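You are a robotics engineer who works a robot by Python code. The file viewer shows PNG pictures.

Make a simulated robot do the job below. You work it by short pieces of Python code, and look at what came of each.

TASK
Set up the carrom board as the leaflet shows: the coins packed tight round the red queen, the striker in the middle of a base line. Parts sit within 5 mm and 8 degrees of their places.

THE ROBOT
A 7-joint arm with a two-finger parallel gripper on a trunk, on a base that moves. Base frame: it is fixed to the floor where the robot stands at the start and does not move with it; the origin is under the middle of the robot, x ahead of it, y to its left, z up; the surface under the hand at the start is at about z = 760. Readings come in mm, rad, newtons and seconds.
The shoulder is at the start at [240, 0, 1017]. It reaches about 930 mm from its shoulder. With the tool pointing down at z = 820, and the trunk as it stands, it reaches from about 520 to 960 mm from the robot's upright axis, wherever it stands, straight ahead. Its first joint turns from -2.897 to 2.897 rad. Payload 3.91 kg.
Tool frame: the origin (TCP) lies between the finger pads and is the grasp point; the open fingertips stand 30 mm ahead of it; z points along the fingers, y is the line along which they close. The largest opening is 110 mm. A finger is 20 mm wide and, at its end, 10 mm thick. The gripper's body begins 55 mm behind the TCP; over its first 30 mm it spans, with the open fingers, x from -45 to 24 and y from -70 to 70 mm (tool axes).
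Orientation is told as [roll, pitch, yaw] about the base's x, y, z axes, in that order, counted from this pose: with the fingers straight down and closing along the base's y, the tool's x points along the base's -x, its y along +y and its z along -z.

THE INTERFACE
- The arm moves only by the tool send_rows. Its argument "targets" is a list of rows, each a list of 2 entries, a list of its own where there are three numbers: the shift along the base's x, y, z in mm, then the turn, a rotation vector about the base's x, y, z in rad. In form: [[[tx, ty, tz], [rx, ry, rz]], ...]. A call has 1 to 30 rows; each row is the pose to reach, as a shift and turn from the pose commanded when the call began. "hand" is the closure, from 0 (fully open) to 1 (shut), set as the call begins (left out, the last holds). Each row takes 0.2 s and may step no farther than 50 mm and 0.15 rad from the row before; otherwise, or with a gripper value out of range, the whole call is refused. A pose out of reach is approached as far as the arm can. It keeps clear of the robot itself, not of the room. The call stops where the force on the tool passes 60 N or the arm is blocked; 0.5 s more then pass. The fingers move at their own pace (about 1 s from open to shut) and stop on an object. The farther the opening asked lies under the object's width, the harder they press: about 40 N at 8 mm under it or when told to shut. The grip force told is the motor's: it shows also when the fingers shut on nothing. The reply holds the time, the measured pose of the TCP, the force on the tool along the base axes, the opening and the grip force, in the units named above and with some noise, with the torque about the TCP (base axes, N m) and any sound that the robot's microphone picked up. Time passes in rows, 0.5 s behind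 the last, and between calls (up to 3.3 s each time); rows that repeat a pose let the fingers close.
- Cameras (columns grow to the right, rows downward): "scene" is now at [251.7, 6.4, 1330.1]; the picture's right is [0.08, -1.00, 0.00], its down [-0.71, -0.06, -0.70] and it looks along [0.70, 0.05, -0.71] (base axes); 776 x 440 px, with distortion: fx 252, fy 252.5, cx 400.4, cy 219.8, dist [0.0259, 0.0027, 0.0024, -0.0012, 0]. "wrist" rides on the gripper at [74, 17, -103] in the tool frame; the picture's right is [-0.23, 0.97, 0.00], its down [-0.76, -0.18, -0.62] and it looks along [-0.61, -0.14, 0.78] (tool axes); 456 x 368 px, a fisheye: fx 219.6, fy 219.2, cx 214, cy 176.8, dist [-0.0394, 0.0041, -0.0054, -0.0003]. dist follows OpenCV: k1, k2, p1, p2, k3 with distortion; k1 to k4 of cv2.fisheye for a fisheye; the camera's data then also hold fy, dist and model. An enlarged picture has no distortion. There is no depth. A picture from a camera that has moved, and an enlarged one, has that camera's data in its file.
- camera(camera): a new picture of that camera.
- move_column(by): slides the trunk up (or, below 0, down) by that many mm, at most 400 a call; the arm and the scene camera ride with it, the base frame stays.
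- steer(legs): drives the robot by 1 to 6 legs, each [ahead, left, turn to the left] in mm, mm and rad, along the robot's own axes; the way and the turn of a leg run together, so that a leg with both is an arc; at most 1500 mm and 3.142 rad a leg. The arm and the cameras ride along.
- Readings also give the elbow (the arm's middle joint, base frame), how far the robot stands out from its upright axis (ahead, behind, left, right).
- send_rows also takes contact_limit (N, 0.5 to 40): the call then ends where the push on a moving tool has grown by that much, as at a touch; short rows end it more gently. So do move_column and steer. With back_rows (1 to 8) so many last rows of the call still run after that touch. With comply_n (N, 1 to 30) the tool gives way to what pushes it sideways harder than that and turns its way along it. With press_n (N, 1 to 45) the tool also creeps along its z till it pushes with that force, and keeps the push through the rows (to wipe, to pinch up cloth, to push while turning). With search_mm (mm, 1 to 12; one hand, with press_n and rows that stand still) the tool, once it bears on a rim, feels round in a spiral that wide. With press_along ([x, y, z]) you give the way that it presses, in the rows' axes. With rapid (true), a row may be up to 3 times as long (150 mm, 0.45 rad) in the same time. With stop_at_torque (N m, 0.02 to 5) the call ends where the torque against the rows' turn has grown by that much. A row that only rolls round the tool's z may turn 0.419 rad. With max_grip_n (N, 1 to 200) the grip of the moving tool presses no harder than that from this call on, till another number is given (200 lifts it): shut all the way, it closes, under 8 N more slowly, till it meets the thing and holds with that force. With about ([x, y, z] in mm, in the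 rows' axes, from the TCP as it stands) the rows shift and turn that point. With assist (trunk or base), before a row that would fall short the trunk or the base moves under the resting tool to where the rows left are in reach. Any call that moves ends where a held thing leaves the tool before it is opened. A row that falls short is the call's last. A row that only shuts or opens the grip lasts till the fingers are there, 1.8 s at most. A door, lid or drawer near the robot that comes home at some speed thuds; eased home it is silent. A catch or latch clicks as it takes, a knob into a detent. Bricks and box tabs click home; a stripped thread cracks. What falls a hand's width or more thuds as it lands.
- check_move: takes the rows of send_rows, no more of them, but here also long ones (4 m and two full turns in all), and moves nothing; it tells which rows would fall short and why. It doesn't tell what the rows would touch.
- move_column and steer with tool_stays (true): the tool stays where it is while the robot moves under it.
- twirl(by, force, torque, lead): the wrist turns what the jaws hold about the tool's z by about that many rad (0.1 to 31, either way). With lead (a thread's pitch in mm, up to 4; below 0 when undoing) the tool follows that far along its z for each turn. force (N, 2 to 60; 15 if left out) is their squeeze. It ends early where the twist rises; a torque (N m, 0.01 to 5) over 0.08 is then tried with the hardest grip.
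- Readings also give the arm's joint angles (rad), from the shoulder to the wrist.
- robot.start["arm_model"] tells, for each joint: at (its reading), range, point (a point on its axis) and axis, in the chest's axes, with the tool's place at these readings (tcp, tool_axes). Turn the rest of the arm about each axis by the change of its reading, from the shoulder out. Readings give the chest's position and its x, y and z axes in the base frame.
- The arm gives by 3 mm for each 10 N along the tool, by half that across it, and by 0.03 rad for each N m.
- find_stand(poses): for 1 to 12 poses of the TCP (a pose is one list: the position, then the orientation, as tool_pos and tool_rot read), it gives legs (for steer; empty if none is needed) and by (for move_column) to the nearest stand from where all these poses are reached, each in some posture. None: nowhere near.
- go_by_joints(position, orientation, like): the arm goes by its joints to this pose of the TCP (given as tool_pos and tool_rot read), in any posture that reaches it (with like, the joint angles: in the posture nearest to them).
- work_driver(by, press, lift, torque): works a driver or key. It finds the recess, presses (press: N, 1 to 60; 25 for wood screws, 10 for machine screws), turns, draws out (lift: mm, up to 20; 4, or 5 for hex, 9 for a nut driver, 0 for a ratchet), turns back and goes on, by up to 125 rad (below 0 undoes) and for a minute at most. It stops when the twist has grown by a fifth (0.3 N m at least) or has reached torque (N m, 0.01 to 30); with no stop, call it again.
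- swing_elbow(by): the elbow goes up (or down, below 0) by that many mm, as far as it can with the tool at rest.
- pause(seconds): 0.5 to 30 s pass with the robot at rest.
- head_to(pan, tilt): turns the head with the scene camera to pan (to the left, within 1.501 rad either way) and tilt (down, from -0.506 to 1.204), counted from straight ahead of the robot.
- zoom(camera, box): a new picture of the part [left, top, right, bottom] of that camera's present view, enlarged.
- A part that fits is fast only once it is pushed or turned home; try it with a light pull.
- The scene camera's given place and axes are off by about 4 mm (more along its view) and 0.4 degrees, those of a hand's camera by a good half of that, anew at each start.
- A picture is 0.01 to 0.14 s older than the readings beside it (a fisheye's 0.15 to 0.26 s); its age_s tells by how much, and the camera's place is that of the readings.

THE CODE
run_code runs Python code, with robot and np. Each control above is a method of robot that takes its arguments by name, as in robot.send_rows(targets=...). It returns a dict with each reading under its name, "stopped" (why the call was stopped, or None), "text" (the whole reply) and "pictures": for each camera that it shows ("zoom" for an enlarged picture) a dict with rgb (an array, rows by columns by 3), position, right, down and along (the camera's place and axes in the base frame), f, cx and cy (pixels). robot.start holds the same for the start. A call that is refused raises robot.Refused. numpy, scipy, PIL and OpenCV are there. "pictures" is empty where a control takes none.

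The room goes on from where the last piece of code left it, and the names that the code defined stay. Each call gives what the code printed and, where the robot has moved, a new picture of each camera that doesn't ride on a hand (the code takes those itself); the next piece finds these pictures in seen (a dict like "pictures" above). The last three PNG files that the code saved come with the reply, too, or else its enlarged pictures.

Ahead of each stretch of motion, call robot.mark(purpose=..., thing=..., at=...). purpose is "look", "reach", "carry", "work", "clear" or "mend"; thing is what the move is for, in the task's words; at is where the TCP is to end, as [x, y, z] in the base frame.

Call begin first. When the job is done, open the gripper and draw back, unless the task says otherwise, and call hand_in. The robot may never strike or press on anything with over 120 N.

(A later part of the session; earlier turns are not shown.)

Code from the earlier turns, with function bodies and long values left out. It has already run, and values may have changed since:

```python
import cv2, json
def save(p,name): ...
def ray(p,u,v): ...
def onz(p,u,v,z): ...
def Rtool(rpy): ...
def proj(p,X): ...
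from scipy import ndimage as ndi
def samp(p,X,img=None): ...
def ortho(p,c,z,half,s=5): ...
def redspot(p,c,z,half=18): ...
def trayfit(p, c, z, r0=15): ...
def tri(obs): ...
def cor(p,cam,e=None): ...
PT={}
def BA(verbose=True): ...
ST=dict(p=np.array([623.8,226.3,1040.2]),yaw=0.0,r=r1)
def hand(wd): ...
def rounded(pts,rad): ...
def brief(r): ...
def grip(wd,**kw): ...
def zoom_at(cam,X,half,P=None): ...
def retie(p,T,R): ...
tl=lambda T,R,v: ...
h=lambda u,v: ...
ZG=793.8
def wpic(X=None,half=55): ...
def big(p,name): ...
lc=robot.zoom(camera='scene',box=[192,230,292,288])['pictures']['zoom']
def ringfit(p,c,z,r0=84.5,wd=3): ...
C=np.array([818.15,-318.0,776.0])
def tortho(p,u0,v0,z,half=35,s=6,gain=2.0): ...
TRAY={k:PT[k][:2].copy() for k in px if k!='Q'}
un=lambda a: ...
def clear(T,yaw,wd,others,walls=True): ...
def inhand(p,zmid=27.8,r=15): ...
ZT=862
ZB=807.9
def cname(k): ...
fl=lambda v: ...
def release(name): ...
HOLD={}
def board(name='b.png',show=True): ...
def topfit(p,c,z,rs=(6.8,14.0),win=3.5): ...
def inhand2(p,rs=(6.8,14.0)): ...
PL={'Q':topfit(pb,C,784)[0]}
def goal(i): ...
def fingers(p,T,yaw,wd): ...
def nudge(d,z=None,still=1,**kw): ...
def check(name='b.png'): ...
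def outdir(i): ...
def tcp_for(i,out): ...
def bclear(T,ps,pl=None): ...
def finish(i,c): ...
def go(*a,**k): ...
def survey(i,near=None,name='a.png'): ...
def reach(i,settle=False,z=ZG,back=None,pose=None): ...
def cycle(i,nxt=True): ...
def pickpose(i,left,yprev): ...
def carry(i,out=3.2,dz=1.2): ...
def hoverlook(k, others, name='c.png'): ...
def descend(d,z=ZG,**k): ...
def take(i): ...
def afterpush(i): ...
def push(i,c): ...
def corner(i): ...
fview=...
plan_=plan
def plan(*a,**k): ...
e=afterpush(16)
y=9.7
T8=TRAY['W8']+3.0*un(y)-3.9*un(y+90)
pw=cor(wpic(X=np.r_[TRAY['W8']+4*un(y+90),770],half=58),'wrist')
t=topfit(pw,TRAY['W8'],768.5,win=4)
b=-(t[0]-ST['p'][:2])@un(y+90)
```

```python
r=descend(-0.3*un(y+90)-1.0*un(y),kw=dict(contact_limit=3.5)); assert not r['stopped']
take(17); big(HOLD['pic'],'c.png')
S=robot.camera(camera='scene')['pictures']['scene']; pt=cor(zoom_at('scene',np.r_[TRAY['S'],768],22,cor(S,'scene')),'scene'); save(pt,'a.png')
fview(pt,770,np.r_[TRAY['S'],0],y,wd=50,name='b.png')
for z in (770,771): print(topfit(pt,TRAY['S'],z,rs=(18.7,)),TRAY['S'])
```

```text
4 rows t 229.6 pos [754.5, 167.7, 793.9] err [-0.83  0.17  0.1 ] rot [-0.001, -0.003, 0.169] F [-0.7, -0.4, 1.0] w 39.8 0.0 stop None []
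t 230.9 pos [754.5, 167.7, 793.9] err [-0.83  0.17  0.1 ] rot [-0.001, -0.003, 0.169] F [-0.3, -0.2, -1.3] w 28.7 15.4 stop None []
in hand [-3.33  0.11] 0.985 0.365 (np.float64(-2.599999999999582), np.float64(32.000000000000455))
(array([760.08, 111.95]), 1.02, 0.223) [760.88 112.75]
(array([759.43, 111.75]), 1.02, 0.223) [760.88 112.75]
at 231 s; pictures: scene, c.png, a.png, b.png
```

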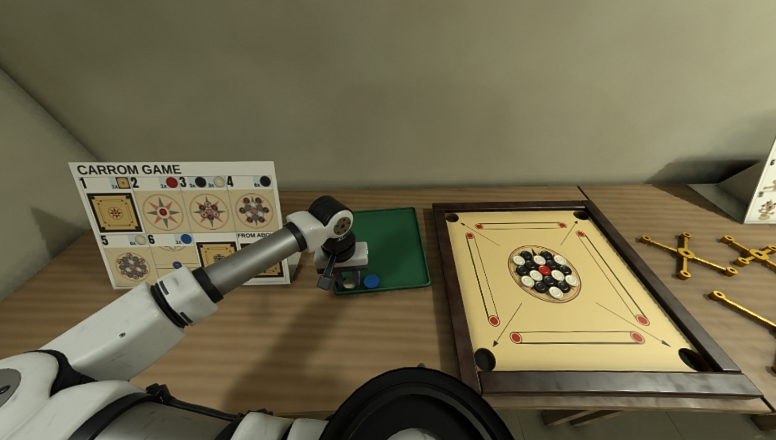

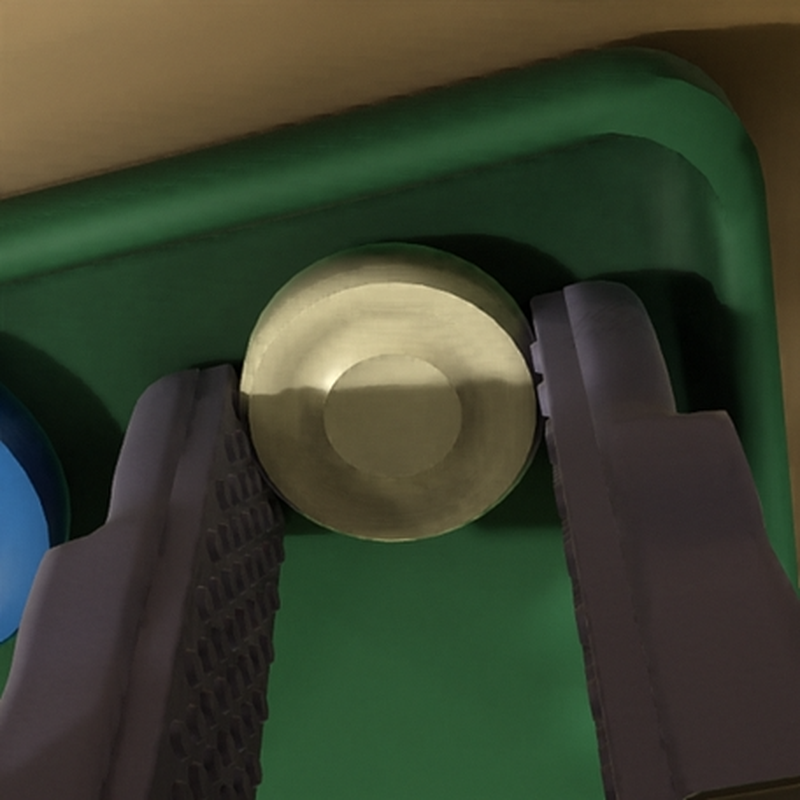

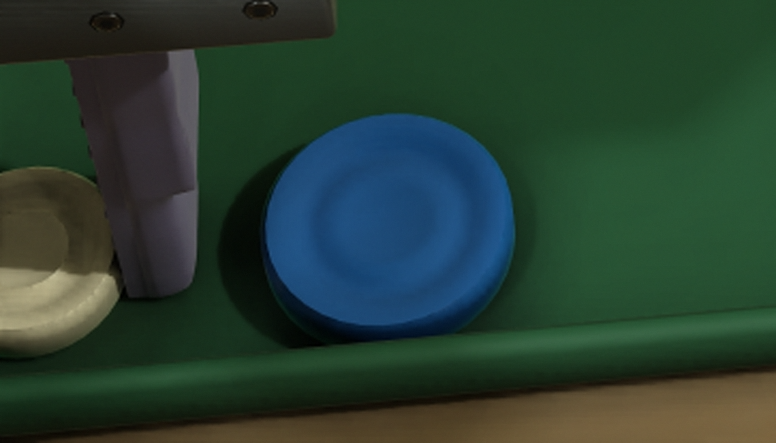

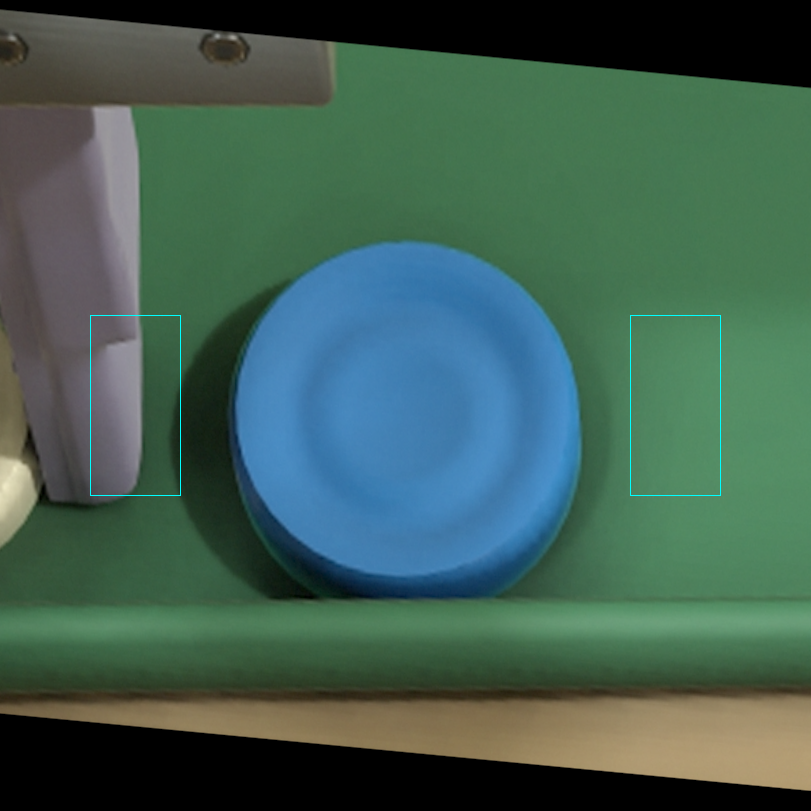

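```python
corner(17); e=afterpush(17)
if abs(e)<1.3:
    y=9.7; T=TRAY['S']+[0.5,0.2]; p=ST['p'][:2]+10*outdir(17)
    robot.mark(purpose='reach',thing='striker',at=fl([T[0],T[1],ZG]))
    r=go([[p[0],p[1],ZT],[T[0],T[1],ZT],[T[0],T[1],ZG]],yaw=y,wd=52,rad=[(40,130),(130,42)],ylock=(20,45),dec=160); assert r['contact_force'][2]<4
    r=grip(0,max_grip_n=18); ps_=wpic(); big(ps_,'a.png'); print(inhand2(ps_,rs=(18.6,))); check()
```

```text
finger room 3.680641478625052
19 rows t 234.9 pos [891.7, -309.6, 808.8] err [-2.36  0.5   0.9 ] rot [-0.003, 0.0, 0.093] F [-0.7, 0.3, 1.1] w 28.7 15.8 stop None []
board z 774.81 n 92 shift [1.97 0.19] coin-goal [9.71 1.35] radial 9.79 0.99 0.344
   W9 [ 0.5 -0.5] (0.99, 0.415) dist to coin 40.9
   K3 [ 0.1 -0.6] (0.985, 0.418) dist to coin 36.6
   K8 [ 0.3 -0.8] (1.005, 0.42) dist to coin 35.2
t 235.7 pos [891.6, -309.5, 808.7] err [-2.46  0.6   0.8 ] rot [-0.003, 0.0, 0.093] F [0.4, 0.2, -0.4] w 40.0 0.0 stop None []
3 rows t 236.7 pos [916.5, -308.5, 809.4] err [-0.56 -0.13  1.5 ] rot [-0.003, 0.002, 0.095] F [0.8, 0.3, -0.4] w 40.0 0.0 stop None []
t 238.8 pos [901.6, -309.7, 808.3] err [-0.94  0.08  0.4 ] rot [-0.003, 0.002, 0.095] F [-0.5, 0.0, -0.8] w 16.0 0.0 stop None []
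board z 775.45 n 99 shift [0.84 0.2 ] coin-goal [ 1.   -0.15] radial 0.98 1.015 0.384
   W9 [ 0.4 -0.6] (0.985, 0.418) dist to coin 32.2
   K3 [ 0.05 -0.6 ] (0.98, 0.42) dist to coin 30.6
   K8 [ 0.25 -0.8 ] (0.995, 0.426) dist to coin 30.3
after push [ 1.   -0.15] 0.9808908380657344 0.384 tcp to goal 22.832090379351424
17 rows t 242.7 pos [760.6, 113.9, 794.5] err [-0.78  0.95  0.7 ] rot [-0.002, -0.001, 0.17] F [1.0, -0.8, 0.7] w 51.9 0.1 stop None []
t 244.1 pos [760.4, 114.0, 794.5] err [-0.98  1.05  0.7 ] rot [0.0, -0.001, 0.17] F [-0.3, -0.6, 0.4] w 37.2 15.6 stop None []
(array([-0.7 ,  0.07]), 0.995, 0.22)
ring [ 818.1  -318.06   82.99]
Q off place [-0.6 -0.4] moved [-0.1  -0.05] (1.01, 0.421)
W9 off place [-1.27 -0.12] moved [0. 0.] (0.99, 0.397)
K7 off place [-0.55  0.15] moved [-0.1  0. ] (1.0, 0.409)
W5 off place [-0.75  0.3 ] moved [ 0.  -0.1] (0.995, 0.4)
K6 off place [-0.5  0.1] moved [0.1  0.15] (0.99, 0.423)
W6 off place [-1.   0.7] moved [-0.1  -0.05] (1.0, 0.402)
K5 off place [0.  0.7] moved [-0.1   0.15] (1.0, 0.414)
K3 off place [-0.6  1.3] moved [0.2  0.05] (1.02, 0.416)
K4 off place [-0.3   0.45] moved [ 0.   -0.25] (1.005, 0.408)
K9 off place [-0.95  0.75] moved [ 0.05 -0.05] (1.01, 0.411)
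K2 off place [-1.1  1.3] moved [0.  0.1] (0.99, 0.423)
K8 off place [-0.1  -0.15] moved [-0.1  0. ] (0.995, 0.402)
K1 off place [0.25 0.05] moved [0. 0.] (0.995, 0.417)
W7 off place [-1.4   0.55] moved [-0.1   0.05] (1.01, 0.383)
W2 off place [-0.6   0.05] moved [0.05 0.05] (1.0, 0.399)
W1 off place [-0.3   0.55] moved [-0.1  0. ] (1.01, 0.388)
W3 off place [-1.15 -0.55] moved [0. 0.] (0.995, 0.396)
W4 off place [-0.55 -0.65] moved [0. 0.] (0.99, 0.387)
W8 off place [-0.75  0.35] moved [-0.25  0.35] (1.005, 0.392)
at 244 s; pictures: scene, c.png, a.png, b.png
```

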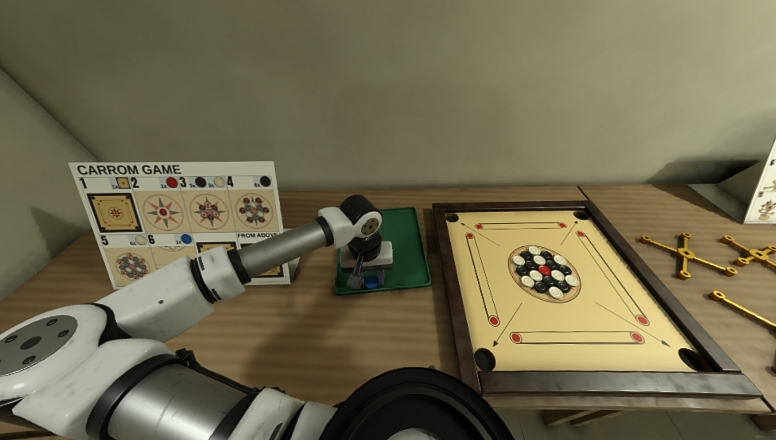

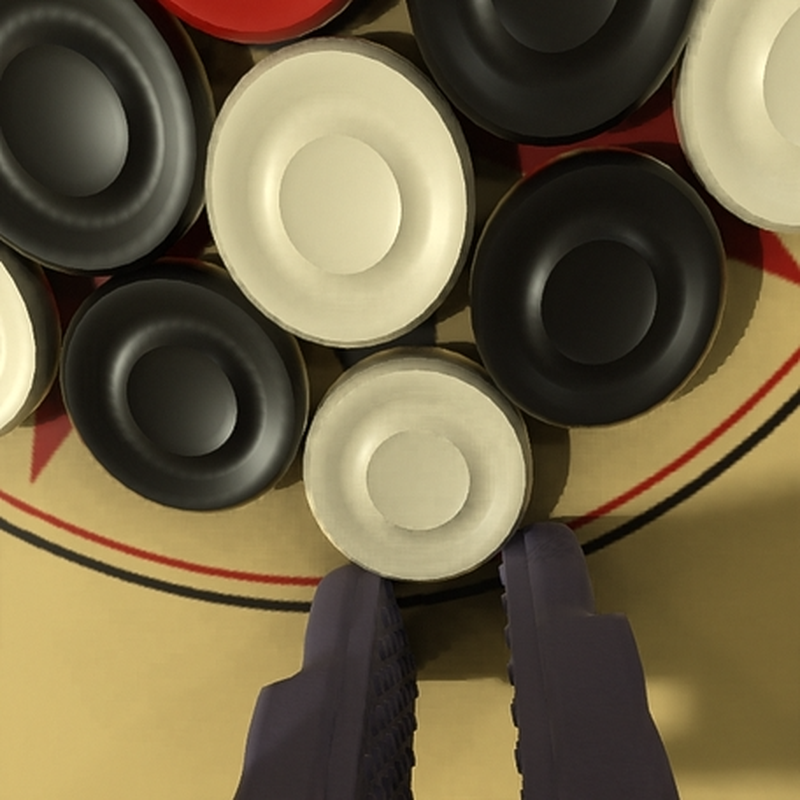

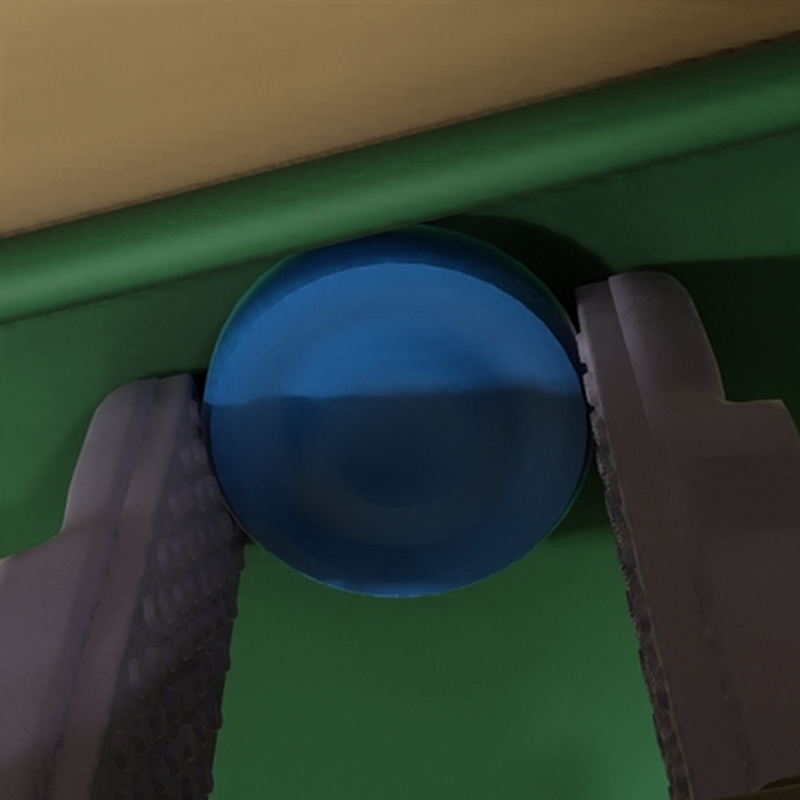

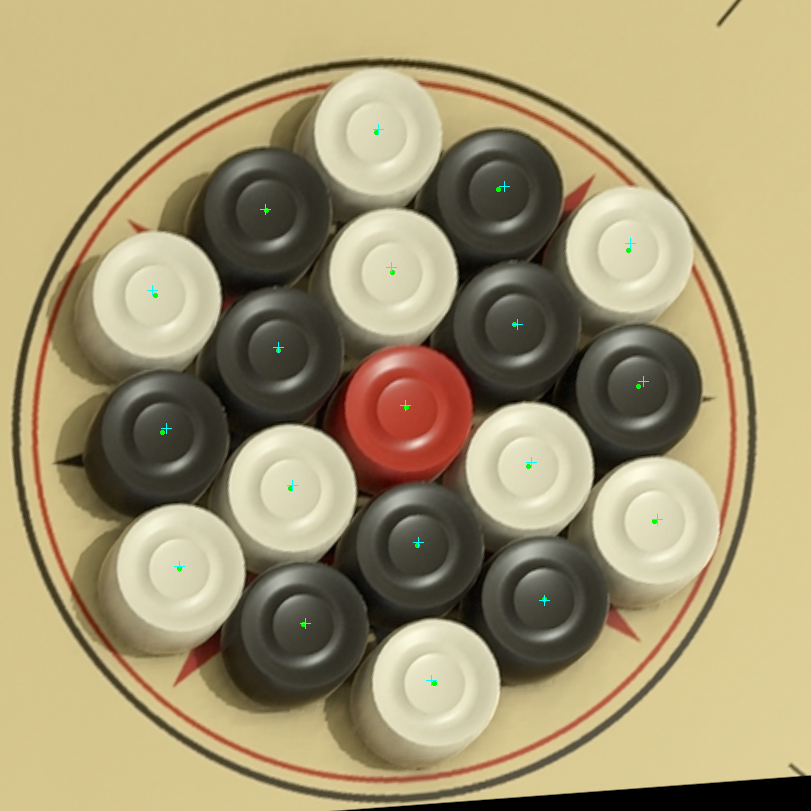

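```python
im=lc['rgb'].astype(float)
def blob(u,v,kind,w=12):
    u,v=int(u),int(v); s=im[v-w:v+w+1,u-w:u+w+1]
    m=(s[...,0]>1.8*s[...,1]) if kind=='r' else ndi.binary_fill_holes(ndi.binary_closing(s[...,2]>s[...,0]*1.1,iterations=1))
    yy,xx=np.nonzero(m); return np.array([xx.mean()+u-w,yy.mean()+v-w])
L=dict(fl=(454,154),fr=(592,152),rf=(614,170),rn=(634,296),nr=(617,314),nl=(483,316),ln=(460,299),lf=(437,173))
src=np.array([blob(*uv,'r',8) for uv in L.values()]); dst=np.array([PT[k][:2] for k in L])
H,_=cv2.findHomography(src,dst); tf=lambda p:cv2.perspectiveTransform(np.array(p,float).reshape(1,-1,2),H)[0]
GS=(PT['nl'][:2]+PT['nr'][:2])/2
print(abs(tf(src)-dst).max(),'striker',tf(blob(550,315,'b',16)),GS,'queen',tf(blob(537,235,'r',9)),C)
```

```text
0.24681602075111186 striker [[ 660.8  -332.58]] [ 660.34 -333.52] queen [[ 818.95 -316.87]] [ 818.15 -318.    776.  ]
at 244 s; pictures: none, as the robot has not moved
```

```python
y=9.7; T=GS+0.7*un(y)+[1.9,0.0]; p=ST['p']
robot.mark(purpose='carry',thing='striker',at=fl([T[0],T[1],ZB]))
r=go([[p[0]+2,p[1],ZT],[745,-130,ZT],[T[0],T[1],ZT],[T[0],T[1],ZB]],rad=[(40,120),(120,110),(110,36)],dec=160,settle=True)
pw=cor(wpic(),'wrist'); o=inhand2(wpic(),rs=(18.6,)); print(o)
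sp=[]
for k in ('nl','nr'):
    pz=cor(wpic(X=PT[k],half=22),'wrist'); X,d=redspot(pz,PT[k],776); sp.append(X[:2]); print(k,X-PT[k],d)
sc=np.linalg.norm(PT['nl']-PT['nr'])/np.linalg.norm(sp[0]-sp[1]); cam=pz['position'][:2]; mid=cam+((sp[0]+sp[1])/2-cam)*sc
es=ST['p'][:2]+o[0][0]*un(y)+o[0][1]*un(y+90)-mid; print(sc,'striker off',es)
big(wpic(half=130),'a.png')
```

```text
19 rows t 248.0 pos [663.0, -332.2, 808.2] err [0.07 1.2  0.3 ] rot [0.0, -0.001, 0.17] F [0.5, 0.4, 0.4] w 37.2 15.9 stop None []
(array([-0.42, -0.08]), 0.99, 0.214)
nl [1.26 5.92 0.02] 1.335116235624909
nr [0.43 2.16 0.02] 16.455776687056566
0.9853750450584525 striker off [ 2.36 -4.07]
at 248 s; pictures: scene, a.png
```

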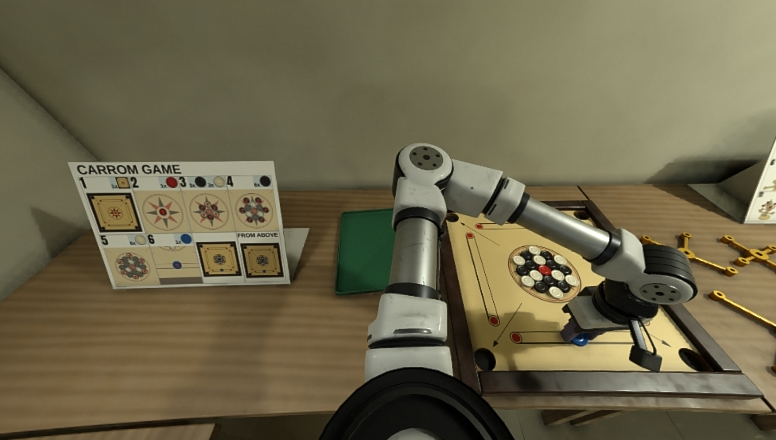

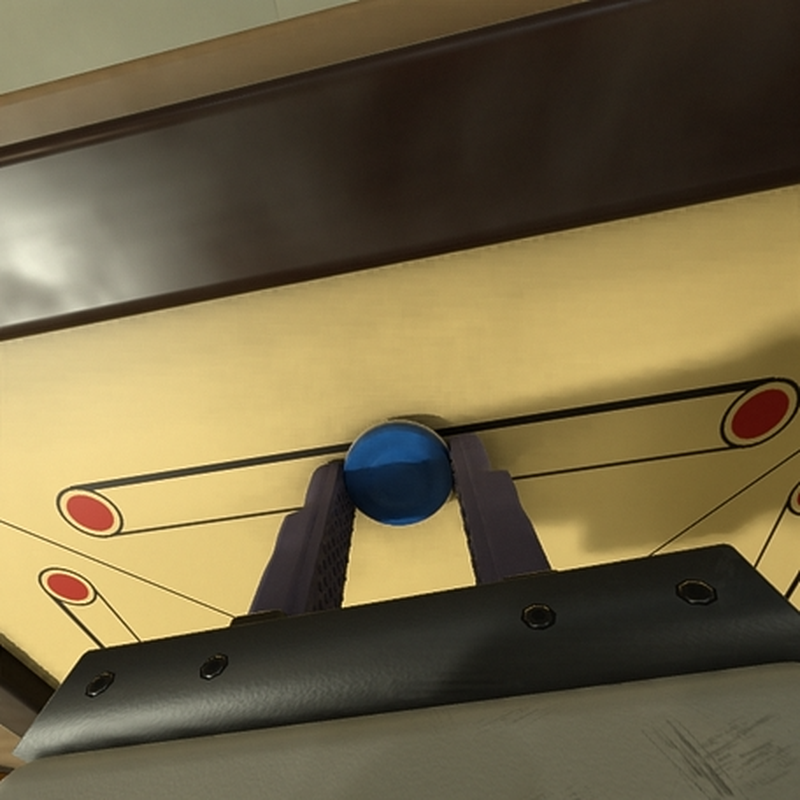

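```python
pz=cor(wpic(half=130),'wrist'); pz2=dict(pz); pz2['rgb']=np.clip(pz['rgb']*1.3,0,255).astype(np.uint8); sp=[]
for k in ('nl','nr'):
    X,d=redspot(pz2,PT[k],776); sp.append(X[:2]); print(k,X-PT[k],d)
sc=np.linalg.norm(PT['nl']-PT['nr'])/np.linalg.norm(sp[0]-sp[1]); cam=pz['position'][:2]; mid=cam+((sp[0]+sp[1])/2-cam)*sc
es=ST['p'][:2]+o[0][0]*un(y)+o[0][1]*un(y+90)-mid; print(sc,'striker off',es)
p=ST['p']
for E in ([700,-200,960],[720,-120,950]):
    print(robot.check_move(targets=plan_([[p[0],p[1],880],E],rad=40)[0])['text'])
```

```text
nl [ 1.13 -2.43  0.02] 16.768488931901807
nr [0.25 2.12 0.02] 15.928941473771044
1.0190768683282903 striker off [0.18 0.21]
every row is in reach
every row is in reach
at 248 s; pictures: scene, 414_zoom.png
```

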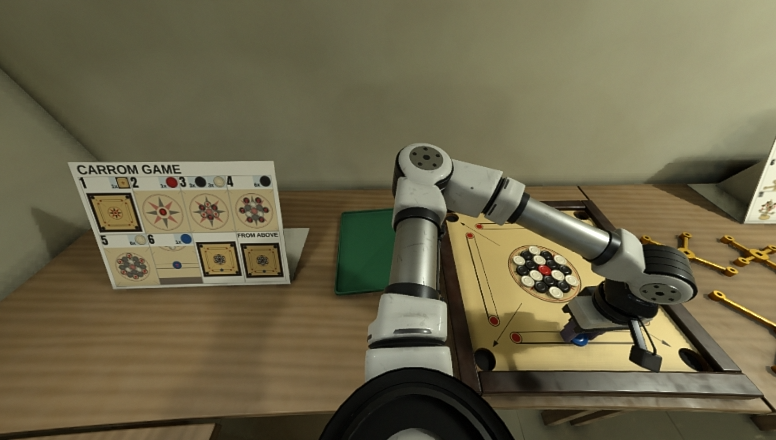

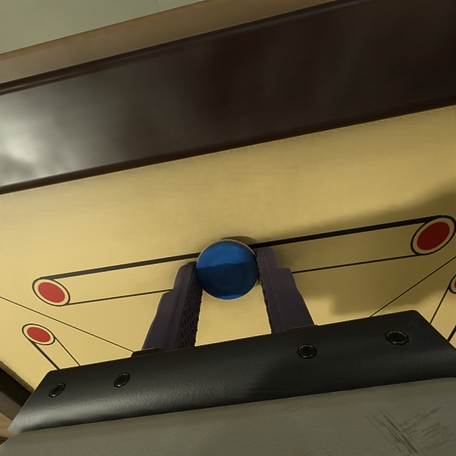

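```python
E=[775,0,935]; p=ST['p']
robot.mark(purpose='clear',thing='striker',at=E)
grip(52)
r=go([[p[0],p[1],900],E],wd=110,rad=[(55,110)],kw=dict(max_grip_n=200),settle=True)
check()
S=robot.camera(camera='scene')['pictures']['scene']; pt=cor(zoom_at('scene',np.r_[GS,776],85,cor(S,'scene')),'scene')
m=(redspot(pt,PT['nl'],776)[0]+redspot(pt,PT['nr'],776)[0])/2; t=topfit(pt,GS,784,rs=(18.6,)); print('striker off',t[0]-m[:2],t[1:],m)
ks=list(PL); dd=[np.linalg.norm(PL[a]-PL[b]) for i,a in enumerate(ks) for b in ks[:i]]; dd=np.array([d for d in dd if d<40]); print(len(dd),dd.min(),dd.mean(),dd.max())
save(robot.zoom(camera='scene',box=[420,195,770,400])['pictures']['zoom'],'a.png')
```

```text
t 248.8 pos [662.9, -332.2, 808.2] err [-0.03  1.2   0.3 ] rot [0.0, -0.001, 0.17] F [0.6, -0.1, -0.8] w 52.3 0.0 stop None []
15 rows t 252.1 pos [774.6, 0.3, 936.3] err [-0.4  0.3  1.3] rot [-0.002, -0.001, 0.17] F [0.8, 0.0, 0.0] w 109.8 0.0 stop None []
ring [ 818.16 -318.09   82.96]
Q off place [-0.5  -0.35] moved [0.1  0.05] (1.01, 0.417)
W9 off place [-1.22 -0.07] moved [0.05 0.05] (0.995, 0.398)
K7 off place [-0.55  0.25] moved [0.  0.1] (0.995, 0.411)
W5 off place [-0.75  0.3 ] moved [0. 0.] (1.0, 0.4)
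K6 off place [-0.35  0.2 ] moved [0.15 0.1 ] (1.0, 0.422)
W6 off place [-0.9   0.65] moved [ 0.1  -0.05] (0.995, 0.399)
K5 off place [-0.05  0.65] moved [-0.05 -0.05] (0.995, 0.418)
K3 off place [-0.6  1.3] moved [0. 0.] (1.02, 0.416)
K4 off place [-0.2  0.6] moved [0.1  0.15] (1.0, 0.411)
K9 off place [-1.   0.8] moved [-0.05  0.05] (1.01, 0.413)
K2 off place [-1.05  1.35] moved [0.05 0.05] (0.995, 0.423)
K8 off place [-0.05 -0.15] moved [0.05 0.  ] (1.005, 0.406)
K1 off place [0.3 0. ] moved [ 0.05 -0.05] (0.995, 0.413)
W7 off place [-1.35  0.55] moved [0.05 0.  ] (1.005, 0.38)
W2 off place [-0.55  0.  ] moved [ 0.05 -0.05] (0.995, 0.396)
W1 off place [-0.2  0.5] moved [ 0.1  -0.05] (1.01, 0.386)
W3 off place [-1.2 -0.6] moved [-0.05 -0.05] (0.995, 0.393)
W4 off place [-0.45 -0.6 ] moved [0.1  0.05] (0.995, 0.385)
W8 off place [-0.8   0.35] moved [-0.05  0.  ] (1.0, 0.393)
striker off [0.49 0.71] (1.0, 0.223) [ 660.26 -333.43  776.  ]
42 29.672575790847606 30.619327764459214 31.99690322585821
at 252 s; pictures: scene, b.png, a.png
```

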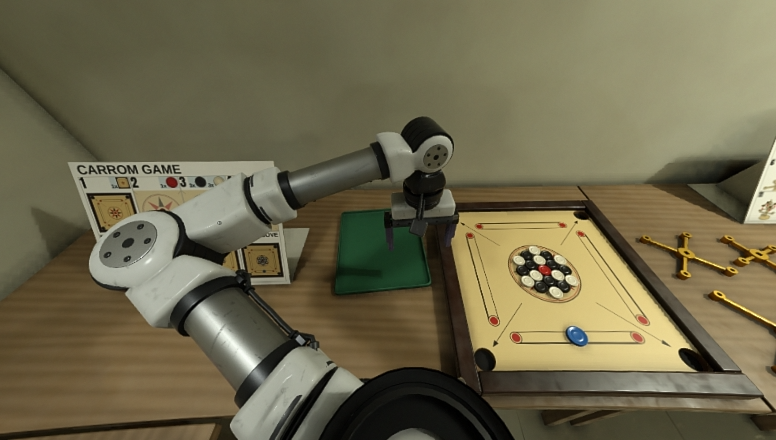

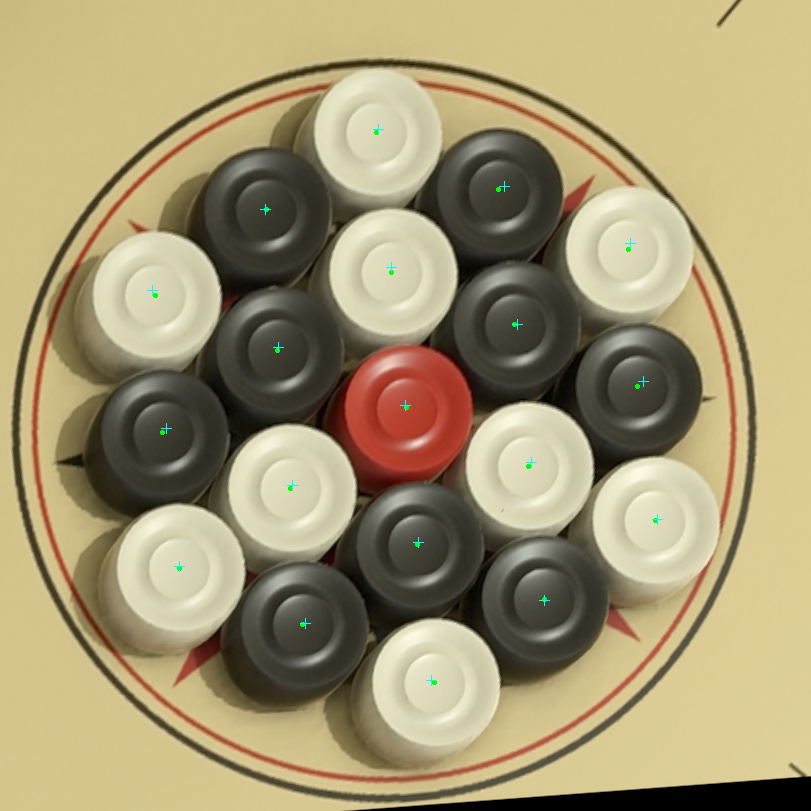

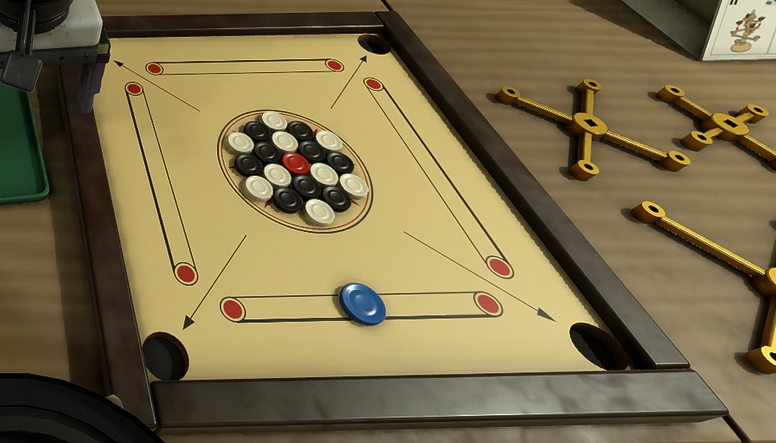

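Request:
hand_in()

```text
Handed in.
```

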